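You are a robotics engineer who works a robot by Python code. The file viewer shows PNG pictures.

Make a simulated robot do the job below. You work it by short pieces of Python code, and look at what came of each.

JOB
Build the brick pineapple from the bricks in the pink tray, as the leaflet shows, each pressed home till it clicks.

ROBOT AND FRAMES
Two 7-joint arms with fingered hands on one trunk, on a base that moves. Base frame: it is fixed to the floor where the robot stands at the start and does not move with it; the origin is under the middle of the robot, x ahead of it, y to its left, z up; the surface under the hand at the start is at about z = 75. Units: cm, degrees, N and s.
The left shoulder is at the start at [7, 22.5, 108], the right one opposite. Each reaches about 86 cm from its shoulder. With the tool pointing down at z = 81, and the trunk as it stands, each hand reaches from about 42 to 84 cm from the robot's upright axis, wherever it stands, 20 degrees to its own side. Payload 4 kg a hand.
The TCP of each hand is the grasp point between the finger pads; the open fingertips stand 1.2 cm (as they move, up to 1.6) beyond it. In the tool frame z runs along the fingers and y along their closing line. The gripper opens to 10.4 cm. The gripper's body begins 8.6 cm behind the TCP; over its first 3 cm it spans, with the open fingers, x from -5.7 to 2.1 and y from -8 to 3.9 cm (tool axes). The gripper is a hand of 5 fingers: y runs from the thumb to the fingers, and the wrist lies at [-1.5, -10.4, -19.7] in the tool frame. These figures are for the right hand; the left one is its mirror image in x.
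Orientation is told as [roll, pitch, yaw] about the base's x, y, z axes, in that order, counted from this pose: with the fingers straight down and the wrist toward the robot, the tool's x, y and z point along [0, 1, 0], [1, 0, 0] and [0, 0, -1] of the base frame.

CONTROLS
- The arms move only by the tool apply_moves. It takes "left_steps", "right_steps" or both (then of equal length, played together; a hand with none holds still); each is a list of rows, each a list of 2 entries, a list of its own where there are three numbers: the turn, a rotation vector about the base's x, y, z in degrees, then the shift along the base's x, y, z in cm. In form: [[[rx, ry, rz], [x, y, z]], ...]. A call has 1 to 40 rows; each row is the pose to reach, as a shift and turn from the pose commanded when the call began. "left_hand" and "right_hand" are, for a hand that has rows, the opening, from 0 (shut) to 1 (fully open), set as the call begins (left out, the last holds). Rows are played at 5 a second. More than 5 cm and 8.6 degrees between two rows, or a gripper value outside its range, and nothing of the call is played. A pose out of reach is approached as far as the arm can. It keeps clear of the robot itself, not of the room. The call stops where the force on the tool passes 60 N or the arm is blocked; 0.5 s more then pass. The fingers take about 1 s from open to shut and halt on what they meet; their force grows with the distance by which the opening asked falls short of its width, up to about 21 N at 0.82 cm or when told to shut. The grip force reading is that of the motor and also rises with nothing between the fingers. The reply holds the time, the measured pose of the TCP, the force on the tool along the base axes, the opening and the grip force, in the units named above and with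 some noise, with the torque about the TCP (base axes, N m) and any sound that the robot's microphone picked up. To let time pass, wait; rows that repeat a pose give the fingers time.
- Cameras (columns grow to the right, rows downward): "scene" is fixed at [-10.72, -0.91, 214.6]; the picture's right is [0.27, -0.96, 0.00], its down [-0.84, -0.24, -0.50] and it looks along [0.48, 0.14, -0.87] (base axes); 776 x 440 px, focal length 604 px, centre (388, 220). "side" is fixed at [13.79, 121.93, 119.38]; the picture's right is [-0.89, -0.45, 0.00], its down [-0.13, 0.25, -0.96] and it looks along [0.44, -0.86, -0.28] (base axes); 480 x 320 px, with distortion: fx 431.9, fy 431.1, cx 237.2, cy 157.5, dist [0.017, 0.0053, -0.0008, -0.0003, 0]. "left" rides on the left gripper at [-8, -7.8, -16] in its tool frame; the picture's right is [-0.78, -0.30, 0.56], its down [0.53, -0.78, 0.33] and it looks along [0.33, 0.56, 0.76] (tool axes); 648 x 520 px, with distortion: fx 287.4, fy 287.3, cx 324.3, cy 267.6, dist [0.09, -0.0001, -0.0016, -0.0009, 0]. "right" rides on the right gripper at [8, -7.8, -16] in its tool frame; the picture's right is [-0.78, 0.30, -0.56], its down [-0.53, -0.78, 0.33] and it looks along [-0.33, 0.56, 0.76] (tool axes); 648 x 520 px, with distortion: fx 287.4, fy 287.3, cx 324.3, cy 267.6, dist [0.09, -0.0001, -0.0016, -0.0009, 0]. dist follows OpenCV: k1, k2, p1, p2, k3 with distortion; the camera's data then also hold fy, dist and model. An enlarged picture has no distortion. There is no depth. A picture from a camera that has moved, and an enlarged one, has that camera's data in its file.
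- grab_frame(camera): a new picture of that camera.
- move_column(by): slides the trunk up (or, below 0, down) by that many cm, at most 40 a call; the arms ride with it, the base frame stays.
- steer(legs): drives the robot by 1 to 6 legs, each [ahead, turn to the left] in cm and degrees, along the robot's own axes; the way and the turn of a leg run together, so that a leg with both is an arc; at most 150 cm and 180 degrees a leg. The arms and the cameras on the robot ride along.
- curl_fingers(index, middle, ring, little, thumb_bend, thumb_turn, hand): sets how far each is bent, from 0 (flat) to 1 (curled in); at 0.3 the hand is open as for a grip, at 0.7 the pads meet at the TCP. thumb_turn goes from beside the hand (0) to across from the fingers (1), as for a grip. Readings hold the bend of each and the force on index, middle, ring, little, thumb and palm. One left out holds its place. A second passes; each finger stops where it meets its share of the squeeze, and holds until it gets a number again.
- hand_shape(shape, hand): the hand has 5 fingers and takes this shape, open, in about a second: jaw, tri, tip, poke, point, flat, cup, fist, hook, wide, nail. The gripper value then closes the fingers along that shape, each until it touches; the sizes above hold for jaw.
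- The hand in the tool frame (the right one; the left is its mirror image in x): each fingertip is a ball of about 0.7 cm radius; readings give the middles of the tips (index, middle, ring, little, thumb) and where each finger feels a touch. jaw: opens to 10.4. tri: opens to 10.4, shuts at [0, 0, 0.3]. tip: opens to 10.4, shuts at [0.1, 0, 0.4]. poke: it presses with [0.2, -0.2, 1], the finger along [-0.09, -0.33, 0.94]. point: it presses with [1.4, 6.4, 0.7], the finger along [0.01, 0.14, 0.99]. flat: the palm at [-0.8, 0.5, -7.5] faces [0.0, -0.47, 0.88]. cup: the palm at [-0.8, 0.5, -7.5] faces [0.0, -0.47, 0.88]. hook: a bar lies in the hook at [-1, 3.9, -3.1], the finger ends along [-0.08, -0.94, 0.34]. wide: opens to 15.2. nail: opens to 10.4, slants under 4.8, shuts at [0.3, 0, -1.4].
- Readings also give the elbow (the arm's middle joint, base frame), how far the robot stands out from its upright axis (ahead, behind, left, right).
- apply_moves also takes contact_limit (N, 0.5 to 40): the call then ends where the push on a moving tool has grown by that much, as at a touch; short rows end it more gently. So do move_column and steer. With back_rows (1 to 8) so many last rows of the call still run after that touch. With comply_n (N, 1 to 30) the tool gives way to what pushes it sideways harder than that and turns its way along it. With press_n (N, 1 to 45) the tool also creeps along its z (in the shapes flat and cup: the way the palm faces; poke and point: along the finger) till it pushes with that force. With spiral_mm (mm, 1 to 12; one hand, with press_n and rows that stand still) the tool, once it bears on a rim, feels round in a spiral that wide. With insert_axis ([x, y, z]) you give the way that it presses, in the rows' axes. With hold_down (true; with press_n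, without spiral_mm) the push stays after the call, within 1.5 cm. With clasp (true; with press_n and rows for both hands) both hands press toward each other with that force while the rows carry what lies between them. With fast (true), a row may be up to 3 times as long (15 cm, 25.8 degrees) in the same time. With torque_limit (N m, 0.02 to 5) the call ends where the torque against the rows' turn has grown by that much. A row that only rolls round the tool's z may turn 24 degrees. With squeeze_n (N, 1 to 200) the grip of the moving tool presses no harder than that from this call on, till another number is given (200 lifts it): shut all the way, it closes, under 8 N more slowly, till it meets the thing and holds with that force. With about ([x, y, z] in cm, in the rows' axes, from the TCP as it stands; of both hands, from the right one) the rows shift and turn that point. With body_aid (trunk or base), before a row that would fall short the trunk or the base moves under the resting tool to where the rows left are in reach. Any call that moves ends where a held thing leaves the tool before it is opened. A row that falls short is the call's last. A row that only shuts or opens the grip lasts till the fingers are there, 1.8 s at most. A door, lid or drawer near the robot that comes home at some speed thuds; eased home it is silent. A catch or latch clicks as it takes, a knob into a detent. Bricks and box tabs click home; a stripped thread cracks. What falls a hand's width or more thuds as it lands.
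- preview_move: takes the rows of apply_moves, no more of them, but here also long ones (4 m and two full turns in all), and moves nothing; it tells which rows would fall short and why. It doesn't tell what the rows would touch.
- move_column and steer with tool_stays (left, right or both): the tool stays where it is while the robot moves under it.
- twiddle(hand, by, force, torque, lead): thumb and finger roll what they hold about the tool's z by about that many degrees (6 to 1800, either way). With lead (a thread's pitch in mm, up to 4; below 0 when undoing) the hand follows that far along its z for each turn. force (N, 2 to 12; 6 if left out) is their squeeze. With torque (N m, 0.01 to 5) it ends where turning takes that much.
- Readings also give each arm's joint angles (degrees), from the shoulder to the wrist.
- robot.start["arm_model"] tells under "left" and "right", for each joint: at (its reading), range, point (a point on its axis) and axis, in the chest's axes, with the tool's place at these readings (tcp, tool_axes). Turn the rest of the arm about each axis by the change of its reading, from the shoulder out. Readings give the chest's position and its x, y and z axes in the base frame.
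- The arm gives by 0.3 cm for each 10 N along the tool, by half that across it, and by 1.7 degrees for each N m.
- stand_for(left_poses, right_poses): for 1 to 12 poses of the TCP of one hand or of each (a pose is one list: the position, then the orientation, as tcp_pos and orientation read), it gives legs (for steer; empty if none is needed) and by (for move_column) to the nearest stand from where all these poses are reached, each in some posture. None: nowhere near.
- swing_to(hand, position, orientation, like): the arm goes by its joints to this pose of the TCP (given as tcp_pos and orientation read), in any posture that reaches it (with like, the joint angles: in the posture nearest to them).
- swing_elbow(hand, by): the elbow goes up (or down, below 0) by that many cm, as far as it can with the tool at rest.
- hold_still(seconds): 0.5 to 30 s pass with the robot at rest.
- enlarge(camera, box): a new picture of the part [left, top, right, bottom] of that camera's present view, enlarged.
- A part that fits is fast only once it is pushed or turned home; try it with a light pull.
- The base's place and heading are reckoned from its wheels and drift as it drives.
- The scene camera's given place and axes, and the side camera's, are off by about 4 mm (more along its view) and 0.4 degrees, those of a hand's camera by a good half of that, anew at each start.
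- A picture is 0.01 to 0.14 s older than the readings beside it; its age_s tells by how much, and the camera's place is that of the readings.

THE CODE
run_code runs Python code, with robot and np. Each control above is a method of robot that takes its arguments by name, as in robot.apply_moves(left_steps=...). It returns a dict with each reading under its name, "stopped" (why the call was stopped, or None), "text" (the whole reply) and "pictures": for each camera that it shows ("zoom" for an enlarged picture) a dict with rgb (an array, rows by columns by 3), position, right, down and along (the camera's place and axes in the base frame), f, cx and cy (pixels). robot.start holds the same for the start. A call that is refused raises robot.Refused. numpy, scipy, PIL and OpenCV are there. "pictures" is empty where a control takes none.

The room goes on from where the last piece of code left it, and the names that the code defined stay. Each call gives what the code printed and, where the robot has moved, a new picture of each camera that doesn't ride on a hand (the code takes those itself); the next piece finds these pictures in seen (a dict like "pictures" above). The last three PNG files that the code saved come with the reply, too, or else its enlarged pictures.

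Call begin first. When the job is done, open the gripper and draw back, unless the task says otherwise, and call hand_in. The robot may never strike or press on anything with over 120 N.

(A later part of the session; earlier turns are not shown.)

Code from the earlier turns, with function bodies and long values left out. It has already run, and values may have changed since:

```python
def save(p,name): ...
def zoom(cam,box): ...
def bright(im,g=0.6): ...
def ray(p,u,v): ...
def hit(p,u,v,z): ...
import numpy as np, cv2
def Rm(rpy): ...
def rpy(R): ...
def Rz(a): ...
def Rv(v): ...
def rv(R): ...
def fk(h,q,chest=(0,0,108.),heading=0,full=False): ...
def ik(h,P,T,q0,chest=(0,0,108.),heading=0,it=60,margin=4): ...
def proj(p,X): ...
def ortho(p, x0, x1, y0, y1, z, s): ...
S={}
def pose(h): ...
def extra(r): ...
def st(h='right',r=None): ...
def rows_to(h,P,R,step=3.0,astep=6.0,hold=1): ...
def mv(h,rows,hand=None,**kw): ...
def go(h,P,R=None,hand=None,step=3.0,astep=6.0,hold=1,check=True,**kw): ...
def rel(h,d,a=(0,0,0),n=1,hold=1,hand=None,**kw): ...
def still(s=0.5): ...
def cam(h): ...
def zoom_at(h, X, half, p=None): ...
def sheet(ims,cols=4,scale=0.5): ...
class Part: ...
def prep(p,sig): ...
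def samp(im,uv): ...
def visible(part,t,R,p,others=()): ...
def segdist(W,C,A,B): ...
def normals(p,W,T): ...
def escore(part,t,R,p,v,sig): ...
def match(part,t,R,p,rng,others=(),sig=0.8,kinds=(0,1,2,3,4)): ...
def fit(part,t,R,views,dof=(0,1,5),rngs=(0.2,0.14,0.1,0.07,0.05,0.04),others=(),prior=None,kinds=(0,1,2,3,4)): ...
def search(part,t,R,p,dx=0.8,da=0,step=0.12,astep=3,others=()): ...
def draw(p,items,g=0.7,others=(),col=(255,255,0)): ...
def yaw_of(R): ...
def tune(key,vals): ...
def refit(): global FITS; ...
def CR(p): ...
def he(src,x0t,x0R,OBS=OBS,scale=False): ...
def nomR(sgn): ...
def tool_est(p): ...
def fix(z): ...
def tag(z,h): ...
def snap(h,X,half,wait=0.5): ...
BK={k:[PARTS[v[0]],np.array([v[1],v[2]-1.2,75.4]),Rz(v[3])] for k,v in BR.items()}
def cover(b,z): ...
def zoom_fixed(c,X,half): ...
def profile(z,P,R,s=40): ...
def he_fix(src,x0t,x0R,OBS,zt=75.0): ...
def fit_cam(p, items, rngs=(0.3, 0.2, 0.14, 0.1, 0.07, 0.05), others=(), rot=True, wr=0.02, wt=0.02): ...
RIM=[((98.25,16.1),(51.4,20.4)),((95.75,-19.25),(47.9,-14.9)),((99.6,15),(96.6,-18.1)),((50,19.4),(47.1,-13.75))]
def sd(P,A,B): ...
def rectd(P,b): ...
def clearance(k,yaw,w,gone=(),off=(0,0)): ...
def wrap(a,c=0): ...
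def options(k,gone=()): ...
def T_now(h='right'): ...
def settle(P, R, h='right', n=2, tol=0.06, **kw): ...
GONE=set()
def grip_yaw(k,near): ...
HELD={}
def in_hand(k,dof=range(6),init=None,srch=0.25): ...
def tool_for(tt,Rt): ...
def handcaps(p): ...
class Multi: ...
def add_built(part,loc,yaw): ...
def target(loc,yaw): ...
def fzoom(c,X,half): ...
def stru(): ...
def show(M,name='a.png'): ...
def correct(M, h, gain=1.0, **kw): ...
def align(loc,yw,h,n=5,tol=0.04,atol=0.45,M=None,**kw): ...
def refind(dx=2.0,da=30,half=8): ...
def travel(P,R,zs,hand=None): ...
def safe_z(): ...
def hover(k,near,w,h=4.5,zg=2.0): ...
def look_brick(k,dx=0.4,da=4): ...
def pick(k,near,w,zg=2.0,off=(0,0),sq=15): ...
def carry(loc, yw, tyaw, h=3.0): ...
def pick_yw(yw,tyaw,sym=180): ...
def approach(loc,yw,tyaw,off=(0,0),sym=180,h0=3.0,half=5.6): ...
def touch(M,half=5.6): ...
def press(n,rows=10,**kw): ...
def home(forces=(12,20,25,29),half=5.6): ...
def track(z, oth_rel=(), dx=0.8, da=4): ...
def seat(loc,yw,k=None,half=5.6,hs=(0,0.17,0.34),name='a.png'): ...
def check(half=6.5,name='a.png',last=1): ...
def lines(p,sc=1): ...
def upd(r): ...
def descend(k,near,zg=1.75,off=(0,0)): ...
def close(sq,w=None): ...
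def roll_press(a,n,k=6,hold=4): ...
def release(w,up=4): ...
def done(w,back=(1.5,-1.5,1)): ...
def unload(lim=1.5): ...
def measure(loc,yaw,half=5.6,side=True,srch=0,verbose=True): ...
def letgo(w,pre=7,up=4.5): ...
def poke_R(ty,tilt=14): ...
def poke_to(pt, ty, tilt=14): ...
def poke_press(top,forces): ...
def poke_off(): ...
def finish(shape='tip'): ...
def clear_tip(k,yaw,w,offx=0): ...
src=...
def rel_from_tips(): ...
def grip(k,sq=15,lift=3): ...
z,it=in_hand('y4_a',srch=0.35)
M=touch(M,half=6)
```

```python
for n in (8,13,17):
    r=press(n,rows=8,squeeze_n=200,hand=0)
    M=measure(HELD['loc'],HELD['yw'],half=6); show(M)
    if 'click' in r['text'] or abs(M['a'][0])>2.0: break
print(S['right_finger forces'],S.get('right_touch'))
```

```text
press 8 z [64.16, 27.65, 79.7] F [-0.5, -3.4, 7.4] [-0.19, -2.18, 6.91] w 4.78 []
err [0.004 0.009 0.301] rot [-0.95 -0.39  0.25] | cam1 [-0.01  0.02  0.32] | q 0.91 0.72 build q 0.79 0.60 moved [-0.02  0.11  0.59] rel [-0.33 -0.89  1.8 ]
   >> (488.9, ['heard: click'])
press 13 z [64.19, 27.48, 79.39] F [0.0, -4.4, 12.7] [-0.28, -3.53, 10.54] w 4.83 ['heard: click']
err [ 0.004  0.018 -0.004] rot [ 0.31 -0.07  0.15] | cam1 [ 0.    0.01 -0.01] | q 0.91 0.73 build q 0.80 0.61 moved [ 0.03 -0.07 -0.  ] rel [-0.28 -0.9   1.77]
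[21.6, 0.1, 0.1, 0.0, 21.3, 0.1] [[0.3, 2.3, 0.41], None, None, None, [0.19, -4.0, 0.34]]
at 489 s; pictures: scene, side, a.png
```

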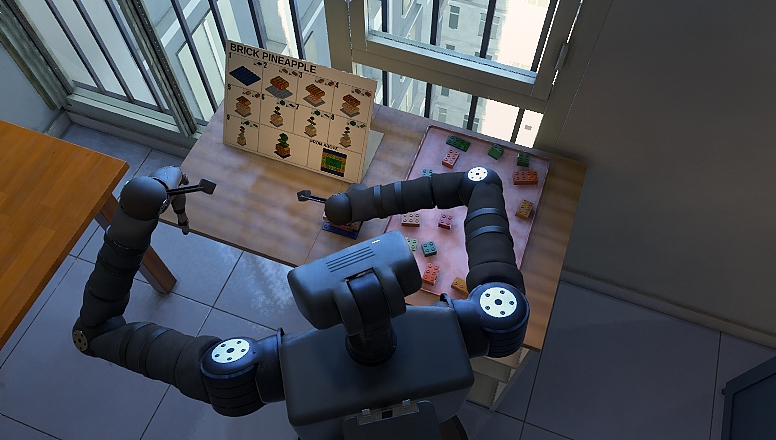

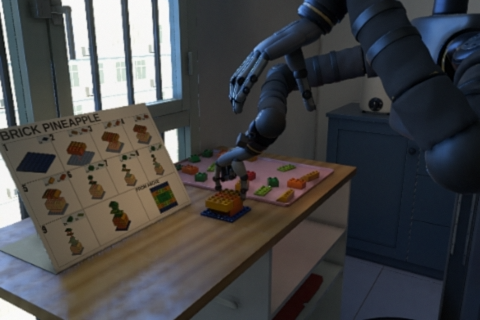

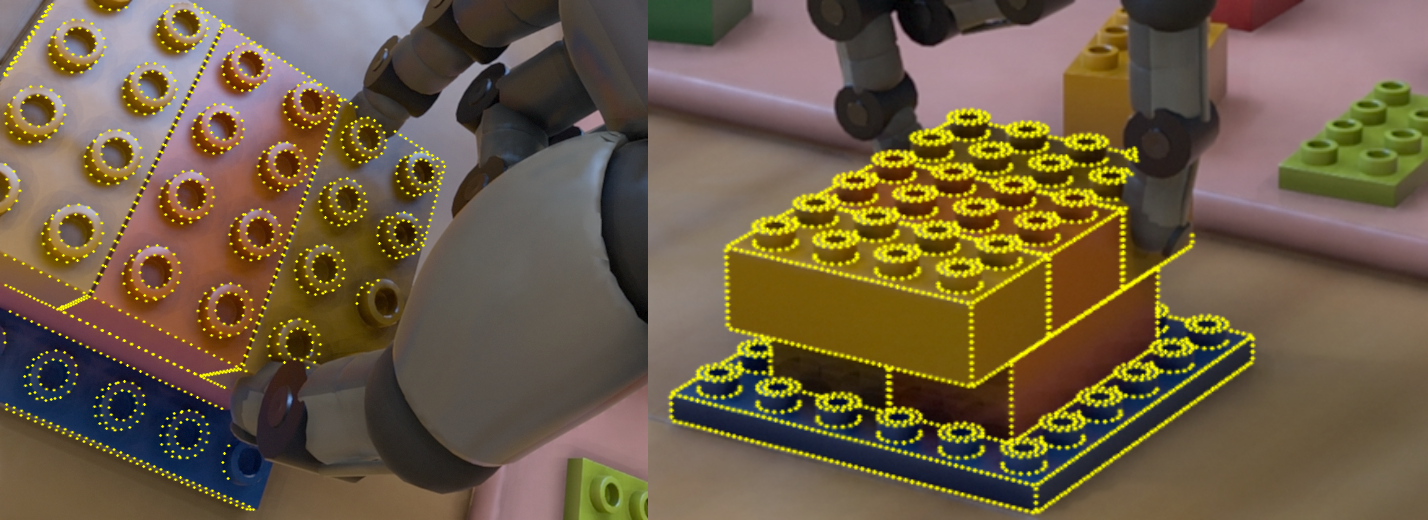

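```python
src='''
def wopen(extra=0.9):
    part=BK[HELD['k']][0]; th,Rh=HELD['rel']; w=2*(abs(Rh[1,0])*part.a+abs(Rh[1,1])*part.b if False else (part.a if abs(Rh[1,0])>0.7 else part.b))
    return min(10.3,w+2*abs(th[1])+extra)
def release(w=None,up=4.5):
    w=w or wopen()
    F=still(0.5)['right_mean force'][2]
    if F>4: rel('right',[0,0,(F-3)*0.026],n=2,hold=1)
    print('unloaded',still(0.5)['right_mean force'],S['right_finger forces'])
    rel('right',[0,0,0.03],n=1,hold=4,hand=w/10.4); st()
    r=rel('right',[0,0,1.8],n=6,contact_limit=3)
    if r['stopped']: st(); raise RuntimeError('caught on the way up')
    rel('right',[0,0,up-1.8],n=3)
def done(w=None,back=(1.5,-1.5,1)):
    release(w); add_built(BK[HELD['k']][0],HELD['loc'],HELD['yw']); HELD['loose']=()
    rel('right',back,n=2); return check(name='b.png')
'''
open('lib24.py','w').write(src); exec(src)
z,s=done()
for k in ('o3_a','o3_b','y3_a','y3_b'): print(k,BK[k][1],[(o[0],o[1],float(o[2]),o[3]) for o in options(k,GONE)])
```

```text
unloaded [0.37, -2.61, 7.95] [21.0, 0.0, 0.1, 0.0, 20.9, 0.0]
r pos [64.18, 27.76, 78.86] ori [0.0, -1.4, -4.7] F [-0.8, 0.3, 0.3] w 9.49 ff [0.1, 0.1, 0.0, 0.0, 0.1, 0.1] stop: None ["right joints allow a turn about the tool's z of: [80.0, -90.0]"]
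build [63.664 30.968 75.   ] -7.1 moved [0.136 0.458 0.   ] -2.8 q 0.72
  part at [ 0.   -3.2   2.56] off [ 0.003  0.013 -0.001] [ 0.302 -0.165  0.082] q 0.77
o3_a [89.086  7.519 75.37 ] [('along', -13, 0.62, 'gP4'), ('across', 77, 2.85, 'lP6')]
o3_b [53.298  4.968 75.37 ] [('along', -6, -0.01, 'rim'), ('across', 84, 1.79, 'yS_b')]
y3_a [ 78.039 -14.863  75.37 ] [('along', -14, 0.42, 'rim'), ('across', 76, -0.96, 'rim')]
y3_b [67.253 13.553 75.37 ] [('along', 101, 0.85, 'rim'), ('across', 11, 1.69, 'lP4_a')]
at 498 s; pictures: scene, side, b.png
```

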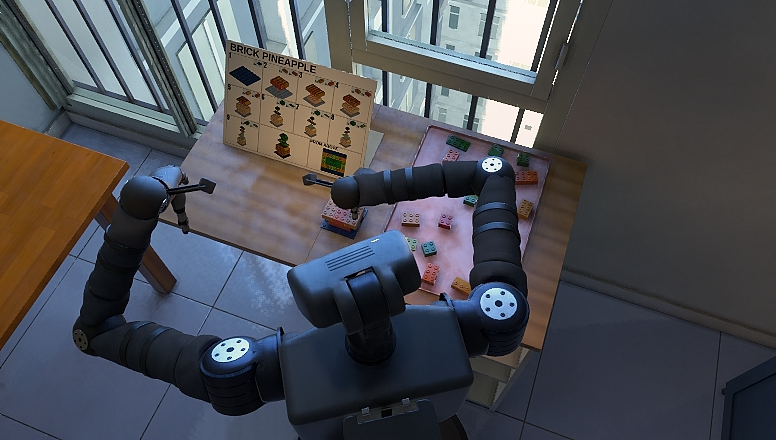

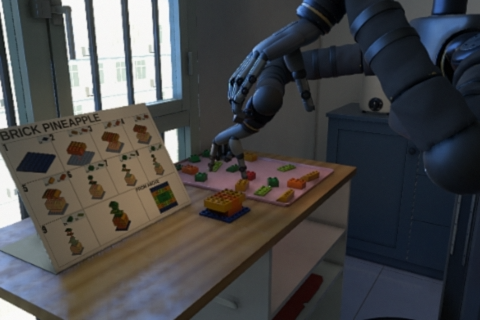

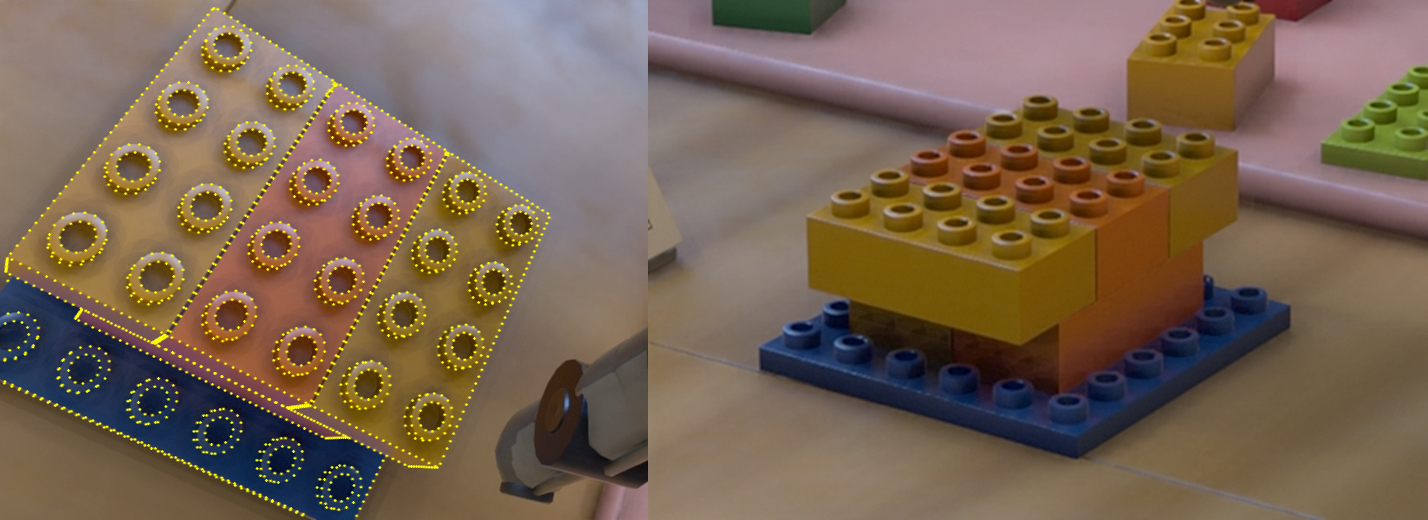

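```python
upd(robot.hand_shape(shape='tri',hand='right'))
pick('y3_b',11,4.1,zg=1.72,sq=12)
```

```text
q [78.6, 48.4, -102.5, 119.6, 35.0, -79.2, 99.1] elbow [61.83, -19.69, 109.62]
y3_b seen [67.229 13.536 75.37 ] -79.0 q 0.95 moved [-0.023 -0.016  0.   ]
  to go [-0.025  0.048  0.052] brick z 75.4 q 0.9 tool [ 0.238 -0.208  0.109]
  to go [-0.03   0.05   0.043] brick z 75.39 q 0.89 tool [ 0.228 -0.212  0.073]
expected [ 0.048 -0.026  1.677]
  w 1.63 gf 11.9 [0.0, 0.0, 0.1, 0.0, 0.1, 0.1] [[0.85, 1.49, 0.37], [-0.88, 1.39, 0.48], [0.06, -2.12, 0.27]] [1.17, 0.31, 4.14]
  w 1.62 gf 11.9 [5.0, 5.5, 0.0, 0.1, 10.7, 0.0] [[0.85, 1.49, 0.37], [-0.88, 1.39, 0.48], [0.06, -2.01, 0.35]] [1.01, 0.36, 2.24]
r pos [67.09, 13.58, 80.16] ori [0.3, -0.3, 11.0] F [-0.2, 0.2, -1.0] w 1.62 ff [5.9, 6.7, 0.0, 0.0, 12.6, 0.0] stop: None []
in hand [ 0.052 -0.311  1.733] world tilt/yaw [ -3.042  -0.192 -78.776] q 0.89
at 512 s; pictures: scene, side, a.png
```

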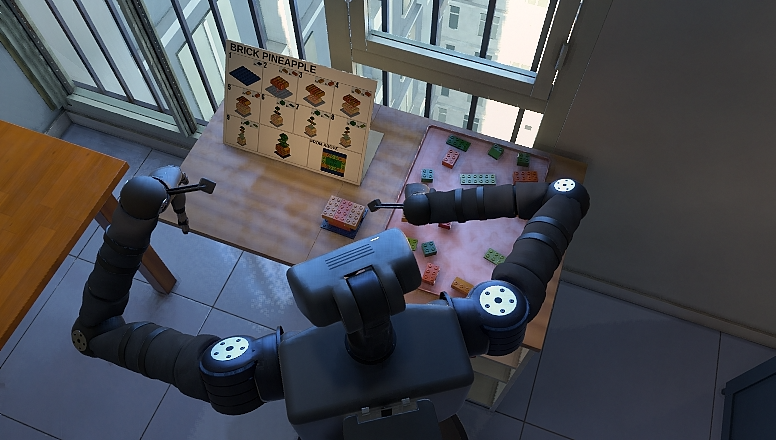

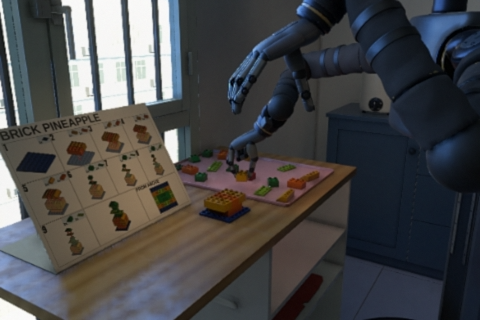

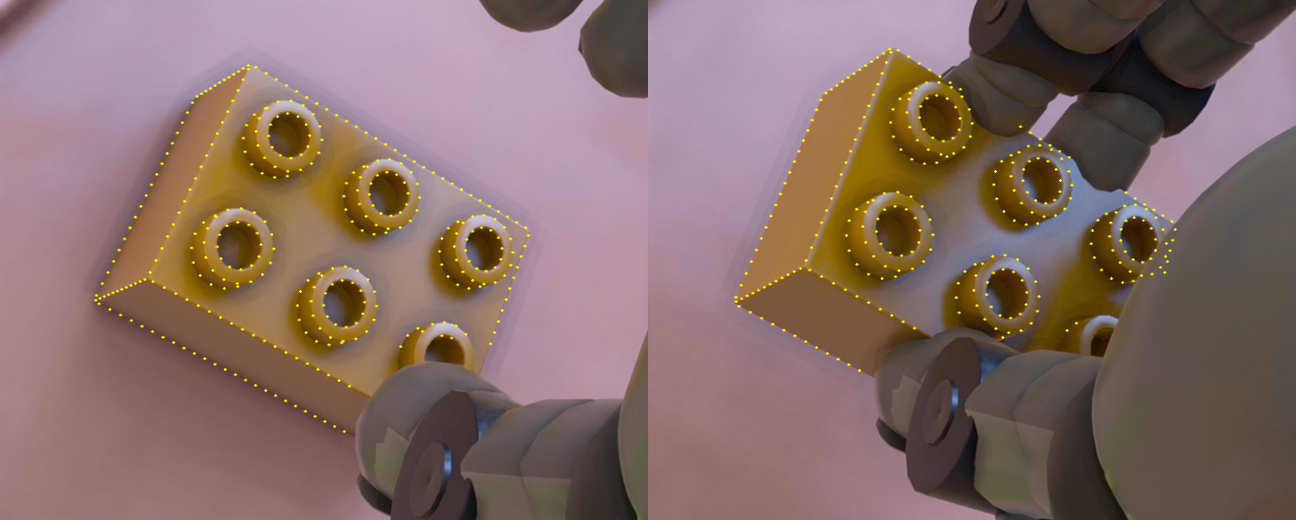

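```python
loc=(1.6,2.4,4.48)
M=approach(loc,90,-7,h0=2.0,half=6)
for off in (-0.8,-0.4,-0.2):
    lo=np.array(loc)+[0,off,0]
    M=align(lo,HELD['yw'],0.65,half=6,verbose=False,tol=0.06)
    r=rel('right',[0,0,-0.75],n=10,contact_limit=2.5)
    print('offset',off,'stopped' if r['stopped'] else 'free'); M=measure(lo,HELD['yw'],half=6); print(S['right_mean force'])
    rel('right',[0,0,0.45],n=2)
```

```text
tool [65.749 33.06  83.228] [ 0.468 -3.296 -7.199]
q [78.2, 8.2, -96.0, 84.4, 42.3, -97.1, 113.1] [60.28, 2.81, 107.41]
err [-0.092  0.191  2.154] rot [0.11 0.14 0.13] | cam1 [-0.07  0.16  2.1 ] | q 0.90 0.67 build q 0.81 0.54 moved [-0.02 -0.06 -0.04] rel [ 0.08 -0.33  1.65]
err [0.036 0.029 0.805] rot [ 0.13  0.06 -0.12] | cam1 [0.04 0.01 0.77] | q 0.88 0.70 build q 0.79 0.57 moved [-0.08 -0.    0.01] rel [ 0.09 -0.32  1.66]
err [0.099 0.06  0.607] rot [-0.28 -0.3  -0.87] | cam1 [0.11 0.04 0.57] | q 0.89 0.72 build q 0.81 0.57 moved [0.07 0.01 0.01] rel [ 0.1  -0.32  1.66]
err [ 0.062 -0.059  0.69 ] rot [-0.27 -0.28 -0.38] | cam1 [ 0.07 -0.08  0.66] | q 0.90 0.73 build q 0.81 0.59 moved [ 0.06 -0.03  0.05] rel [ 0.1  -0.32  1.66]
err [-0.028 -0.057  0.639] rot [ 0.34 -0.03  0.55] | cam1 [-0.02 -0.08  0.6 ] | q 0.90 0.72 build q 0.82 0.56 moved [-0.12 -0.   -0.11] rel [ 0.08 -0.32  1.66]
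err [-0.061 -0.034  0.627] rot [0.15 0.46 0.54] | cam1 [-0.05 -0.06  0.59] | q 0.88 0.72 build q 0.80 0.57 moved [0.05 0.   0.09] rel [ 0.08 -0.32  1.66]
err [-0.012 -0.036  0.599] rot [-0.11 -0.19  0.13] | cam1 [-0.01 -0.05  0.57] | q 0.89 0.70 build q 0.81 0.59 moved [ 0.05  0.   -0.07] rel [ 0.08 -0.32  1.66]
offset -0.8 stopped
err [0.027 0.041 0.427] rot [-0.42  0.11 -0.09] | cam1 [0.04 0.02 0.38] | q 0.88 0.73 build q 0.81 0.58 moved [-0.1   0.03  0.  ] rel [ 0.05 -0.33  1.65]
[-0.12, -0.02, 0.67]
offset -0.4 stopped
err [-0.046 -0.087  0.421] rot [-0.46  0.34  0.03] | cam1 [-0.03 -0.11  0.38] | q 0.89 0.71 build q 0.81 0.55 moved [0.01 0.   0.03] rel [ 0.1  -0.33  1.65]
[-0.27, -0.01, 1.06]
offset -0.2 stopped
err [0.003 0.035 0.417] rot [-0.24  0.    0.2 ] | cam1 [0.02 0.02 0.37] | q 0.89 0.74 build q 0.80 0.57 moved [ 0.03 -0.05  0.03] rel [ 0.1  -0.34  1.64]
[-0.27, -0.24, 0.69]
at 547 s; pictures: scene, side, a.png
```

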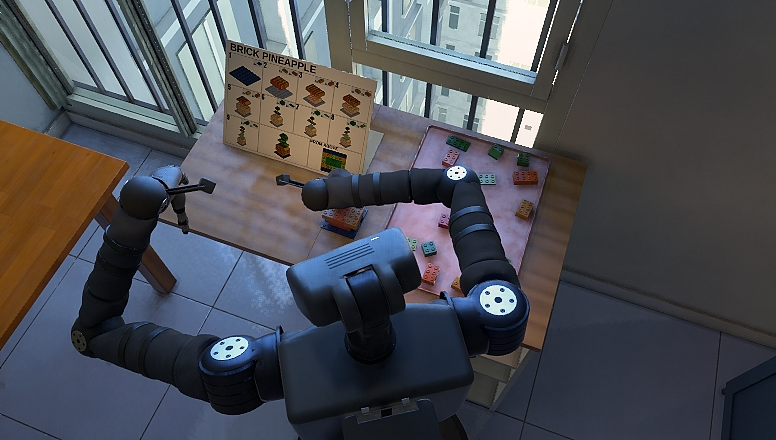

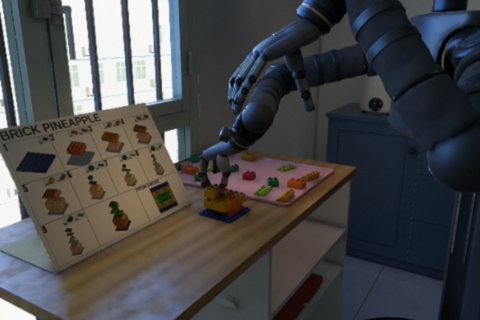

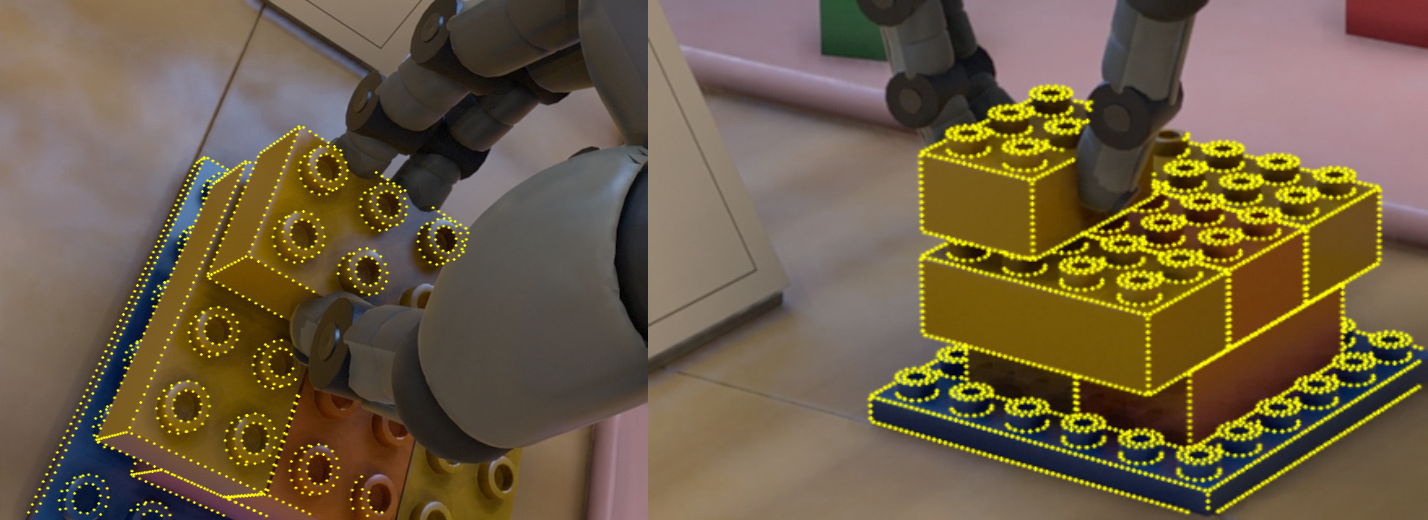

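```python
M=align(HELD['loc'],HELD['yw'],0.6,half=6,n=7)
M=touch(M,half=6)
assert np.linalg.norm(M['e'][:2])<0.05 and M['e'][2]<0.38
letgo(wopen()); M=seat(HELD['loc'],HELD['yw'],name='b.png')
```

```text
err [ 0.067 -0.238  0.805] rot [-0.1  -0.24  0.14] | cam1 [ 0.08 -0.26  0.76] | q 0.89 0.69 build q 0.80 0.56 moved [-0.    0.04  0.05] rel [ 0.11 -0.33  1.64]
err [ 0.012 -0.033  0.635] rot [-0.28 -0.27 -0.28] | cam1 [ 0.02 -0.05  0.6 ] | q 0.89 0.68 build q 0.82 0.56 moved [0.02 0.04 0.07] rel [ 0.12 -0.32  1.66]
stopped []
err [ 0.005 -0.015  0.351] rot [-0.66 -0.13 -0.35] | cam1 [ 0.01 -0.03  0.32] | q 0.90 0.72 build q 0.86 0.59 moved [-0.05  0.1  -0.31] rel [ 0.13 -0.33  1.66]
[-0.11, 0.11, 0.61]
press 7 z [65.72, 33.02, 81.47] F [-0.5, -0.2, 5.7] [-0.81, -0.84, 5.35] w 1.71 []
r pos [65.7, 33.03, 81.46] ori [0.6, -3.1, -7.1] F [0.3, 0.6, -0.9] w 4.73 ff [0.1, 0.0, 0.0, 0.1, 0.0, 0.0] stop: None ["right joints allow a turn about the tool's z of: [80.0, -90.0]"]
build [63.639 30.984 75.   ] -7.3 moved [ 0.02  -0.053  0.   ] -0.0 q 0.68
seat: off [ 0.004 -0.01   0.324] rot [-0.361  0.059 -0.201] q 0.79
at 559 s; pictures: scene, side, a.png, b.png
```

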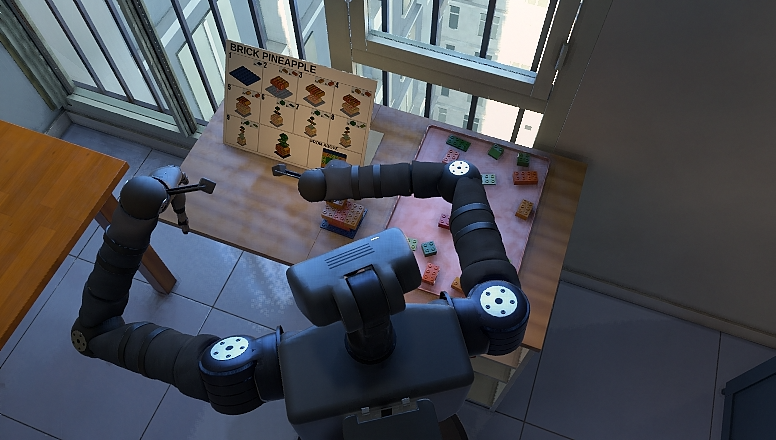

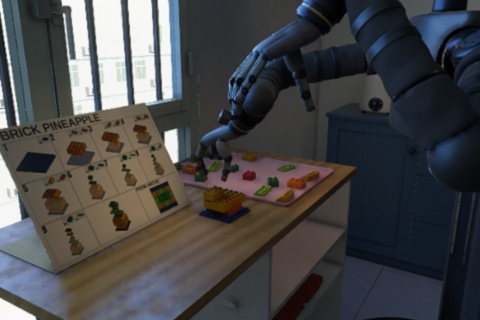

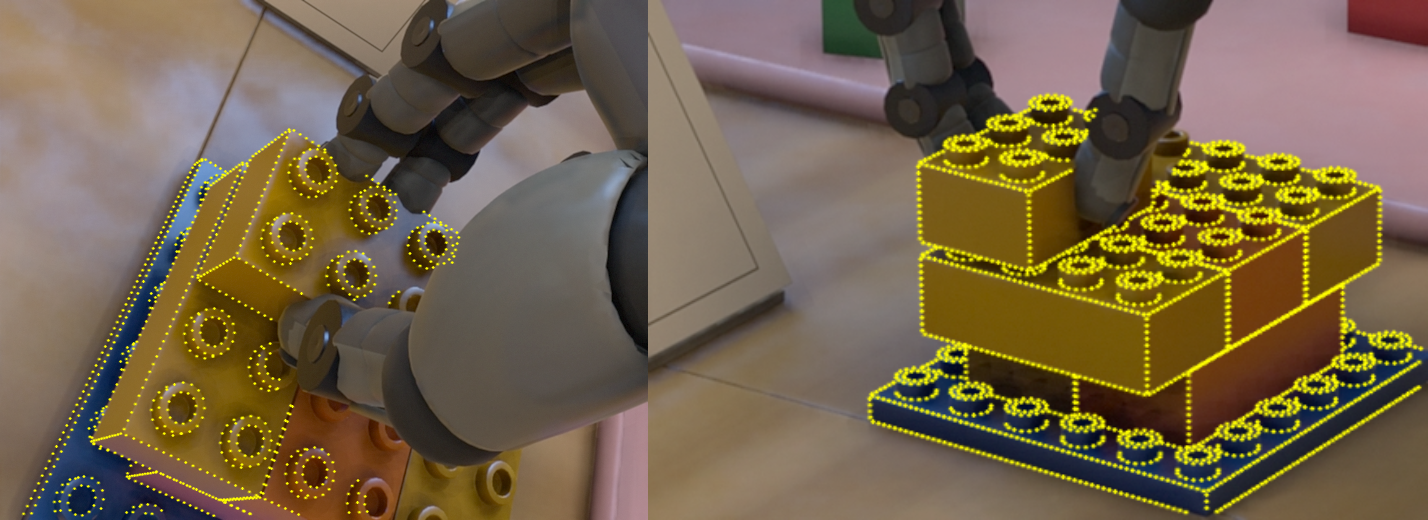

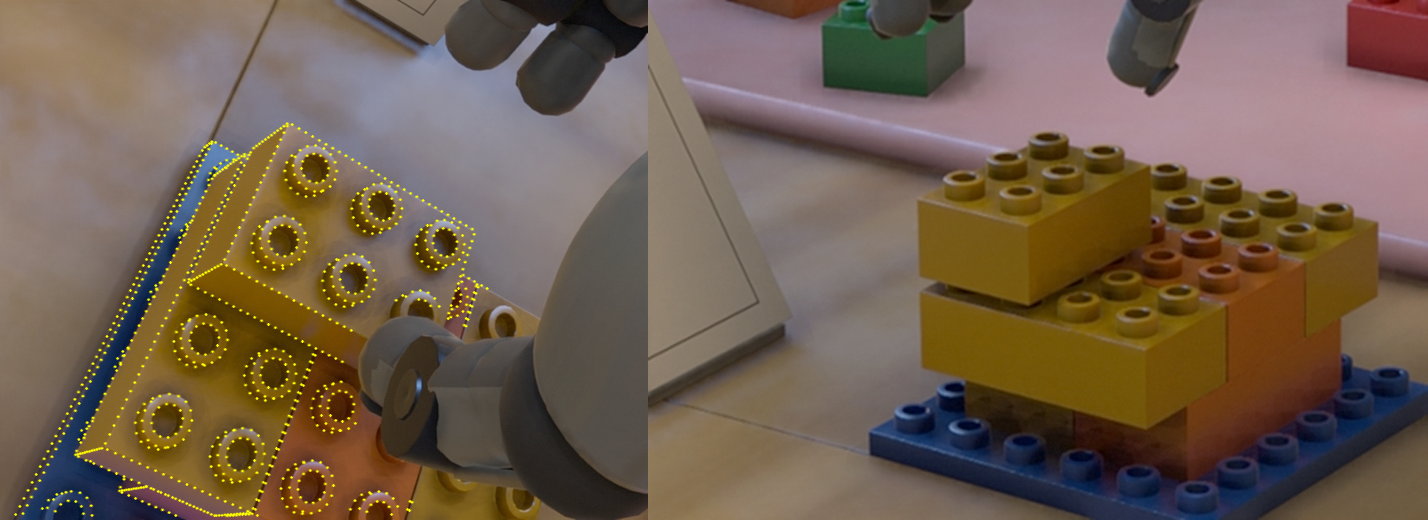

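```python
HELD['loose']=[(BK[HELD['k']][0],np.array(HELD['loc'])+[0,0,M['e'][2]],HELD['yw'])]
top=poke_to(np.array(HELD['loc'])+[0,0,1.92+0.2],5,tilt=18)
ck=poke_press(top,(10,17,22,27))
M=seat(HELD['loc'],HELD['yw'])
```

```text
build [63.636 31.05  75.   ] -7.21 moved [-0.003  0.065  0.   ] 0.09 q 0.78
off [0.042 0.04  0.008]
touch tip rel [ 0.139 -0.031  1.126] [0.6, 0.0, 0.0, 0.0, 0.1, 0.1]
press 10 z [65.56, 32.9, 82.77] F [2.8, -0.8, 11.0] [0.55, -0.34, 8.07] w 0.01 []
   tip rel [ 0.393 -0.022  0.925] [0.17, 0.22, 0.41] [11.3, 0.1, 0.0, 0.0, 0.0, 0.1]
   >> (571.5, ['heard: click'])
press 17 z [65.57, 32.98, 82.55] F [1.5, -1.3, 15.8] [1.82, -1.21, 15.47] w 0.01 ['heard: click']
   tip rel [ 0.069 -0.123  0.685] [0.18, -0.15, 0.33] [15.8, 0.0, 0.0, 0.0, 0.0, 0.0]
build [63.674 30.971 75.   ] -7.4 moved [ 0.038 -0.079  0.   ] -0.18 q 0.63
seat: off [ 0.025 -0.009 -0.003] rot [-0.61  -0.228 -0.032] q 0.66
at 572 s; pictures: scene, side, a.png
```

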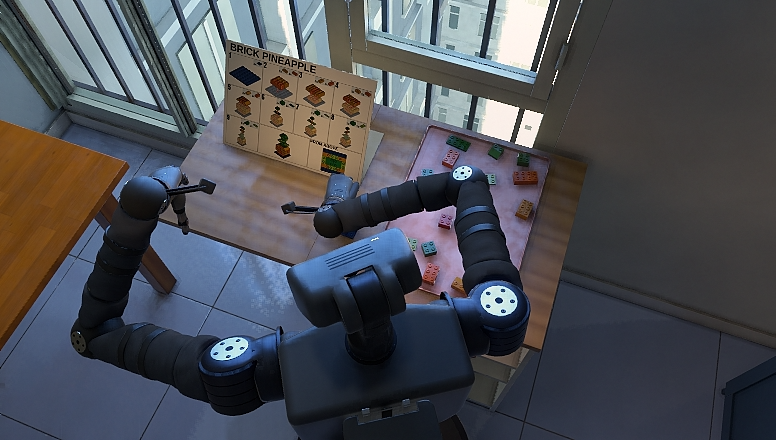

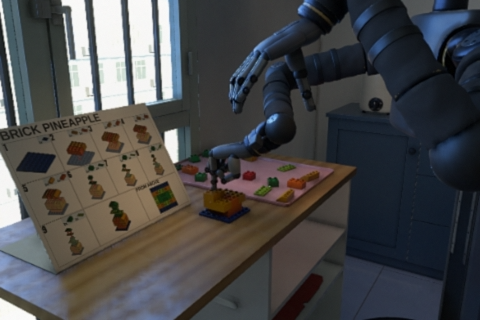

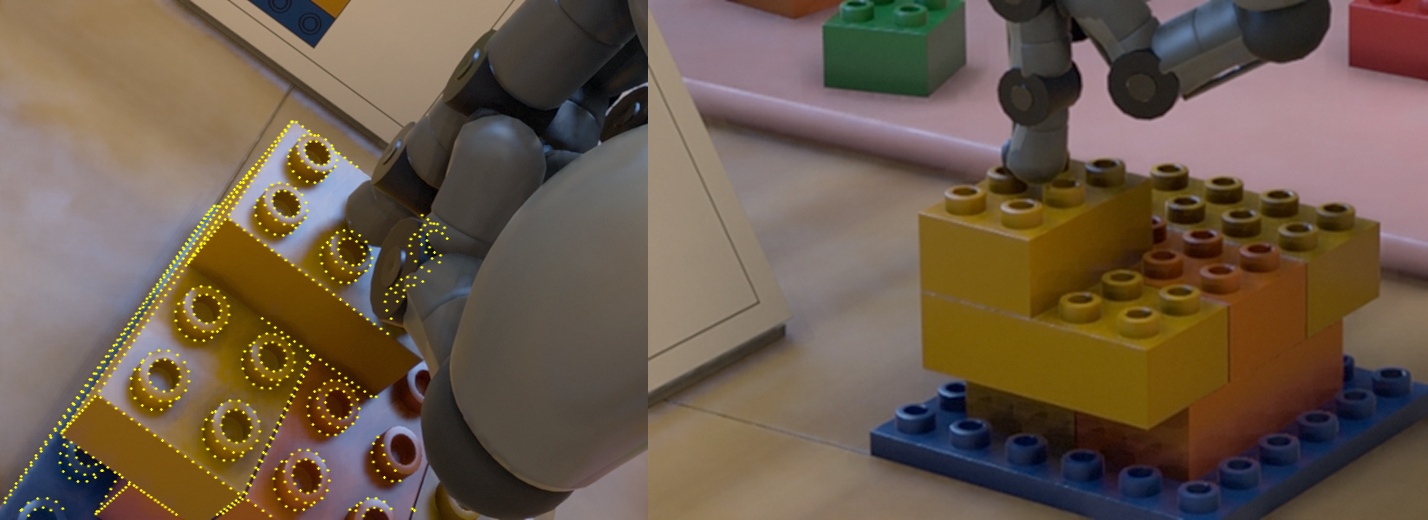

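```python
z,s=finish('tri')
upd(robot.move_column(by=6)); print(S['chest position'])
travel([62,14,90],60,90)
pick('o3_b',84,4.1,zg=1.72,sq=12)
```

```text
build [63.625 31.101 75.   ] -7.18 moved [-0.049  0.13   0.   ] 0.22 q 0.75
  part at [1.6  2.4  4.48] off [ 0.005 -0.003 -0.004] [-0.246  0.068 -0.037] q 0.72
[13.88, 7.2, 120.82]
q [82.5, 73.9, -125.0, 131.2, 44.0, -25.5, 20.9] elbow [54.06, -32.23, 117.31]
o3_b seen [53.295  5.079 75.37 ] -6.49 q 0.91 moved [-0.002  0.112  0.   ]
  to go [ 0.083 -0.178 -0.041] brick z 75.31 q 0.87 tool [-0.027 -0.005  0.308]
  to go [ 0.012  0.014 -0.027] brick z 75.36 q 0.88 tool [-0.064  0.011  0.337]
expected [-0.008  0.015  1.747]
  w 2.02 gf 12.6 [5.7, 5.5, 0.0, 0.0, 11.2, 0.1] [[0.94, 1.72, 0.37], [-0.98, 1.78, 0.38], [-0.07, -1.74, 0.34]] [0.04, 0.34, 1.45]
  w 2.02 gf 12.2 [5.7, 5.5, 0.1, 0.0, 11.3, 0.0] [[0.94, 1.72, 0.37], [-0.98, 1.78, 0.38], [-0.07, -1.74, 0.34]] [-0.68, 0.19, 0.94]
r pos [53.45, 5.05, 80.23] ori [0.0, 0.0, 83.9] F [-0.3, -0.4, -1.0] w 2.07 ff [6.3, 5.3, 0.0, 0.0, 11.5, 0.1] stop: None []
in hand [-0.052 -0.075  1.73 ] world tilt/yaw [-1.763  0.163 -7.188] q 0.88
at 594 s; pictures: scene, side, b.png, a.png
```

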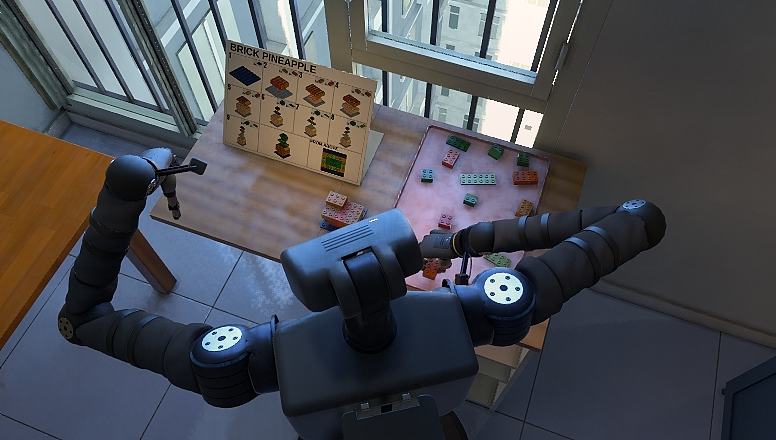

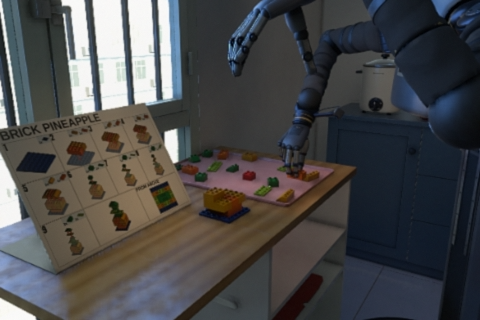

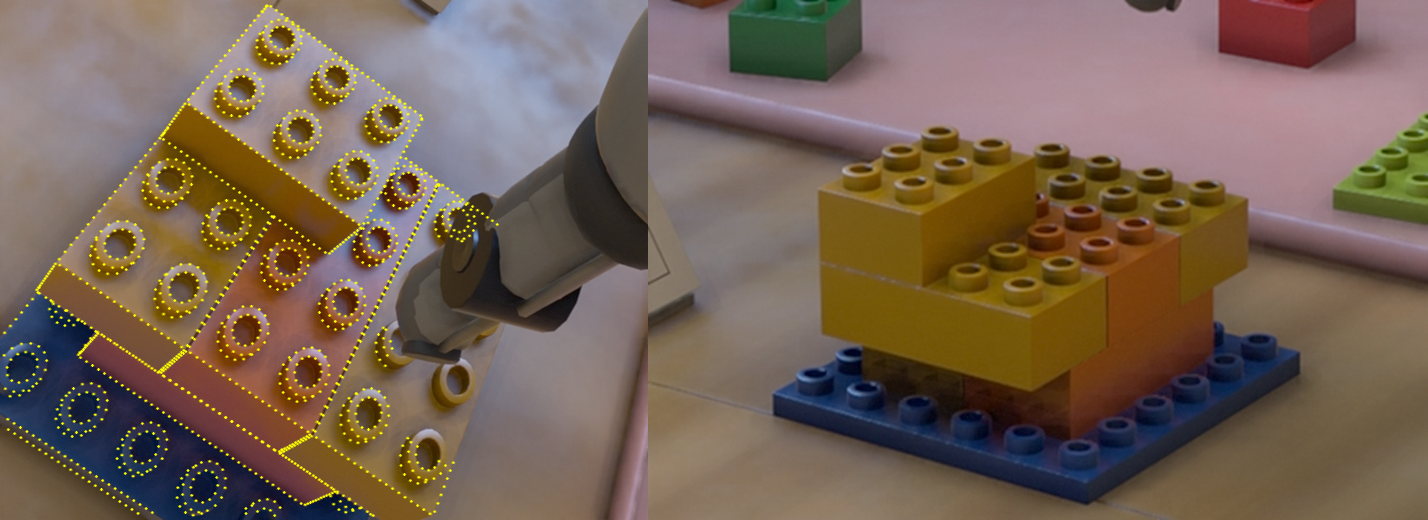

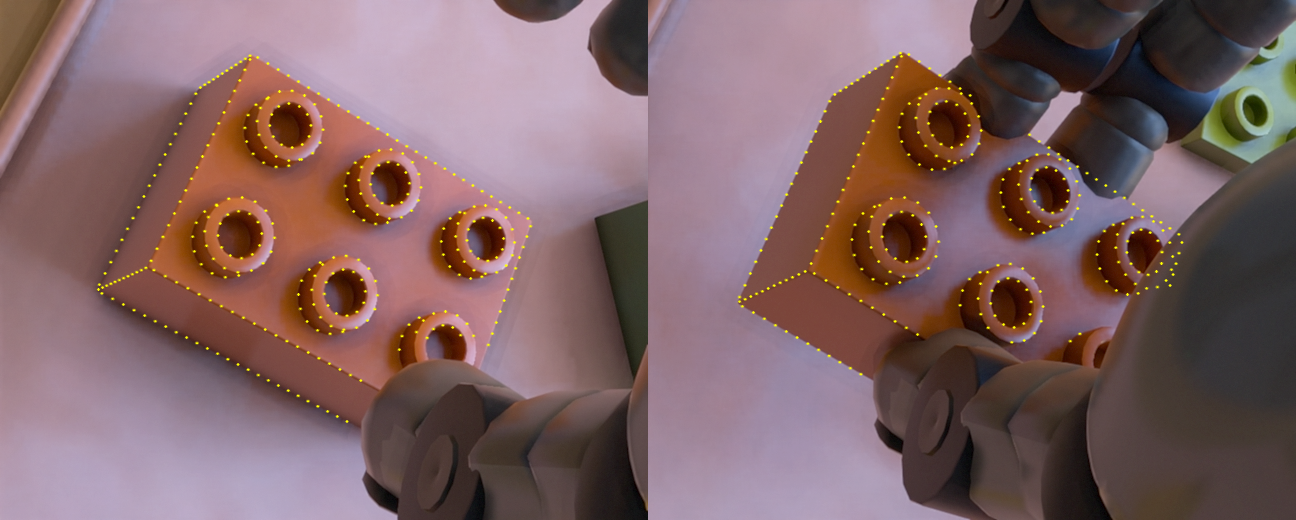

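```python
src='''
def set_loose(loc,yw,tyaw,off=(0,0),sym=180,h0=3.0,half=6,pre=7):
    M=approach(loc,yw,tyaw,off=off,sym=sym,h0=h0,half=half)
    for i in range(3):
        M=touch(M,half=half)
        if np.linalg.norm(M['e'][:2])<0.06 and M['e'][2]<0.385 and abs(M['a'][2])<1.0: break
        print('not in the lead-in, again'); rel('right',[0,0,0.3],n=2); M=align(HELD['loc'],HELD['yw'],0.6,half=half,n=6)
    else: raise RuntimeError('not seated')
    return M
def loose_check():
    M=seat(HELD['loc'],HELD['yw'],name='b.png')
    assert np.linalg.norm(M['e'][:2])<0.08 and M['e'][2]<0.39 and np.abs(M['a']).max()<3
    HELD['loose']=[(BK[HELD['k']][0],np.array(HELD['loc'])+[0,0,M['e'][2]],HELD['yw'])]
    return M
'''
open('lib25.py','w').write(src); exec(src)
travel([60,14,88],60,87); upd(robot.move_column(by=-5,tool_stays='right'))
M=set_loose((1.6,-2.4,4.48),90,-7,off=(0,-0.25))
letgo(wopen()); M=loose_check()
```

```text
tool [64.907 28.328 84.211] [-0.233 -1.823 -6.136]
q [78.4, 16.0, -96.3, 95.8, 42.9, -98.9, 114.7] [61.69, -1.34, 108.68]
err [-0.158  0.306  3.057] rot [-0.23 -0.71  0.59] | cam1 [-0.12  0.27  2.99] | q 0.86 0.72 build q 0.84 0.59 moved [ 0.05 -0.1  -0.06] rel [-0.04 -0.15  1.67]
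err [ 0.008 -0.075  2.656] rot [-0.08 -0.32  0.28] | cam1 [ 0.04 -0.11  2.59] | q 0.85 0.70 build q 0.82 0.59 moved [-0.03  0.03  0.09] rel [-0.04 -0.15  1.67]
err [-0.028 -0.321  0.74 ] rot [-0.12 -0.36 -0.08] | cam1 [-0.02 -0.33  0.71] | q 0.88 0.73 build q 0.83 0.61 moved [ 0.07 -0.03 -0.04] rel [-0.05 -0.13  1.7 ]
err [0.087 0.014 0.602] rot [ 0.32  0.16 -0.03] | cam1 [ 0.09 -0.01  0.58] | q 0.83 0.70 build q 0.82 0.60 moved [-0.03  0.02  0.01] rel [-0.05 -0.12  1.71]
err [-0.002 -0.064  0.713] rot [-1.81 -0.53  0.43] | cam1 [ 0.01 -0.09  0.68] | q 0.87 0.72 build q 0.82 0.61 moved [-0.01  0.03  0.  ] rel [-0.09 -0.13  1.68]
err [ 0.048 -0.002  0.677] rot [0.71 0.07 0.93] | cam1 [ 0.06 -0.02  0.64] | q 0.88 0.71 build q 0.82 0.61 moved [-0.03  0.02 -0.  ] rel [-0.04 -0.12  1.7 ]
err [0.015 0.033 0.66 ] rot [ 0.29 -0.35  0.08] | cam1 [0.02 0.01 0.63] | q 0.87 0.70 build q 0.85 0.62 moved [ 0.02 -0.04  0.26] rel [-0.04 -0.11  1.7 ]
stopped []
err [-0.007 -0.007  0.356] rot [-0.28 -0.35  0.02] | cam1 [ 0.01 -0.03  0.31] | q 0.87 0.75 build q 0.83 0.61 moved [-0.02  0.11 -1.39] rel [-0.03 -0.13  1.68]
[0.01, -0.2, 0.38]
press 7 z [65.12, 28.68, 81.44] F [0.0, -1.5, 6.3] [-0.29, -0.63, 5.39] w 1.97 []
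r pos [65.13, 28.7, 81.45] ori [0.4, -0.8, -7.5] F [0.3, -0.4, -0.7] w 4.35 ff [0.0, 0.0, 0.1, 0.1, 0.0, 0.1] stop: None ["right joints allow a turn about the tool's z of: [80.0, -90.0]"]
build [63.629 31.101 75.   ] -7.91 moved [-0.028 -0.044  0.   ] 0.4 q 0.69
seat: off [-0.002  0.001  0.327] rot [-0.149 -0.107  0.194] q 0.77
at 621 s; pictures: scene, side, a.png, b.png
```

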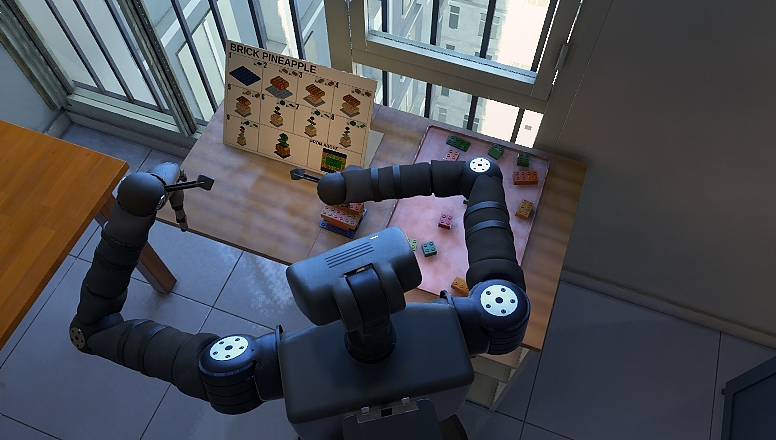

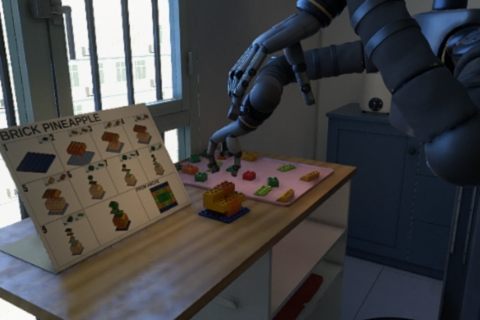

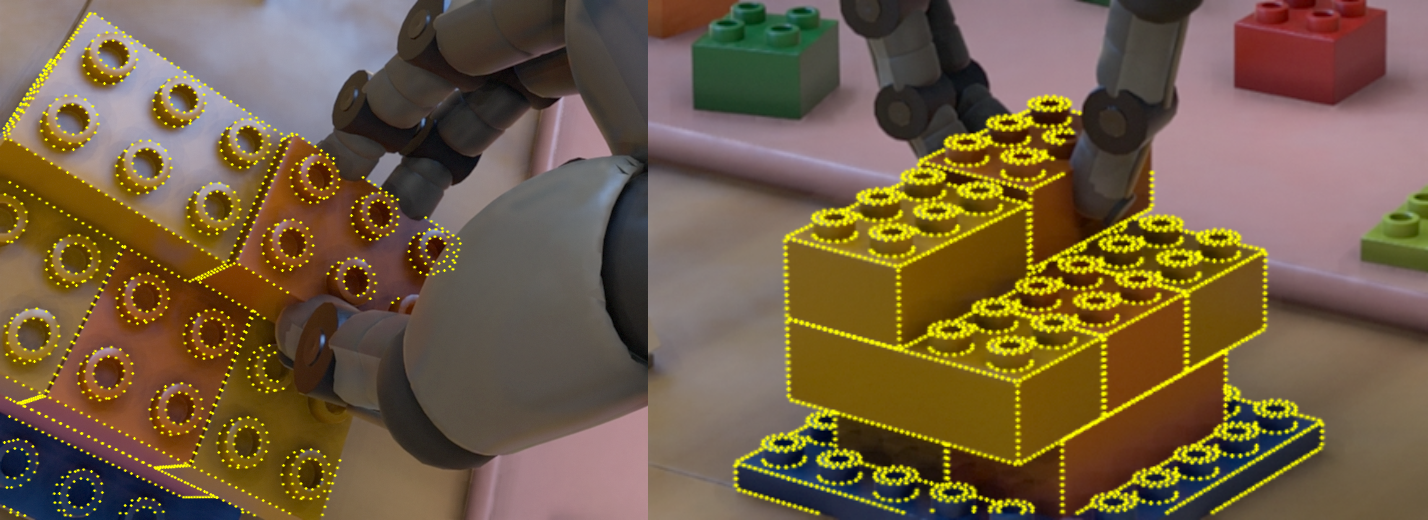

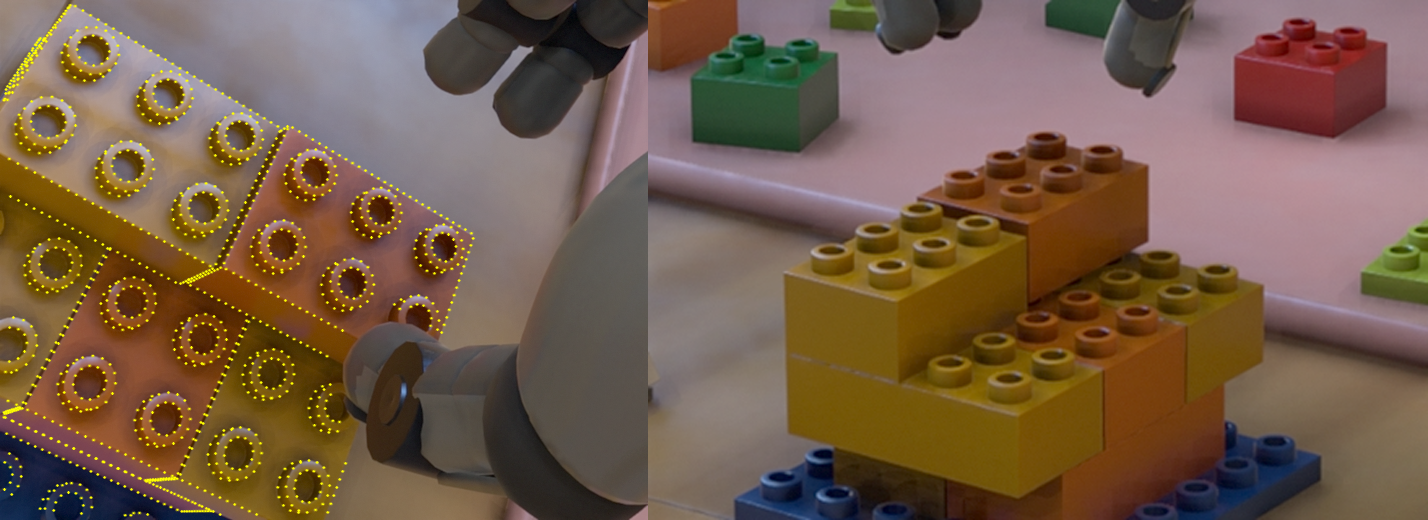

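```python
top=poke_to(np.array(HELD['loc'])+[0,0,1.92+0.2],10,tilt=18)
ck=poke_press(top,(10,17,22,27))
if ck: z,s=finish('tip')
else: M=seat(HELD['loc'],HELD['yw'])
print(clear_tip('o3_a',-13,5.6))
```

```text
build [63.602 31.17  75.   ] -7.87 moved [-0.028  0.069  0.   ] 0.05 q 0.77
off [ 0.063 -0.008 -0.002]
touch tip rel [0.116 0.058 1.237] [0.7, 0.0, 0.0, 0.0, 0.0, 0.1]
press 10 z [64.93, 28.37, 82.96] F [0.4, -1.5, 10.5] [0.01, -1.15, 8.59] w 0.01 []
   tip rel [0.327 0.178 1.194] [0.23, 0.17, 0.3] [10.1, 0.0, 0.0, 0.1, 0.1, 0.0]
press 17 z [65.08, 28.4, 82.78] F [2.2, -2.6, 18.2] [1.47, -1.86, 15.08] w 0.01 []
   tip rel [ 0.429 -0.     0.999] [0.17, 0.08, 0.29] [17.1, 0.0, 0.1, 0.0, 0.1, 0.1]
   >> (635.8, ['heard: click'])
press 22 z [64.98, 28.45, 82.48] F [1.5, -3.6, 21.6] [1.68, -3.02, 20.37] w 0.01 ['heard: click']
   tip rel [0.038 0.142 0.774] [0.28, -0.21, 0.23] [21.9, 0.0, 0.1, 0.1, 0.0, 0.1]
build [63.643 31.212 75.   ] -8.04 moved [0.041 0.042 0.   ] -0.17 q 0.63
  part at [ 1.6  -2.4   4.48] off [-0.003  0.007  0.006] [ 0.151 -0.149  0.283] q 0.72
[('th', 2.63, 'g2_a'), ('thk', 2.25, 'g2_a'), ('ix', 0.61, 'gP4'), ('ixk', 8.13, 'gS_a')]
at 641 s; pictures: scene, side, b.png
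```

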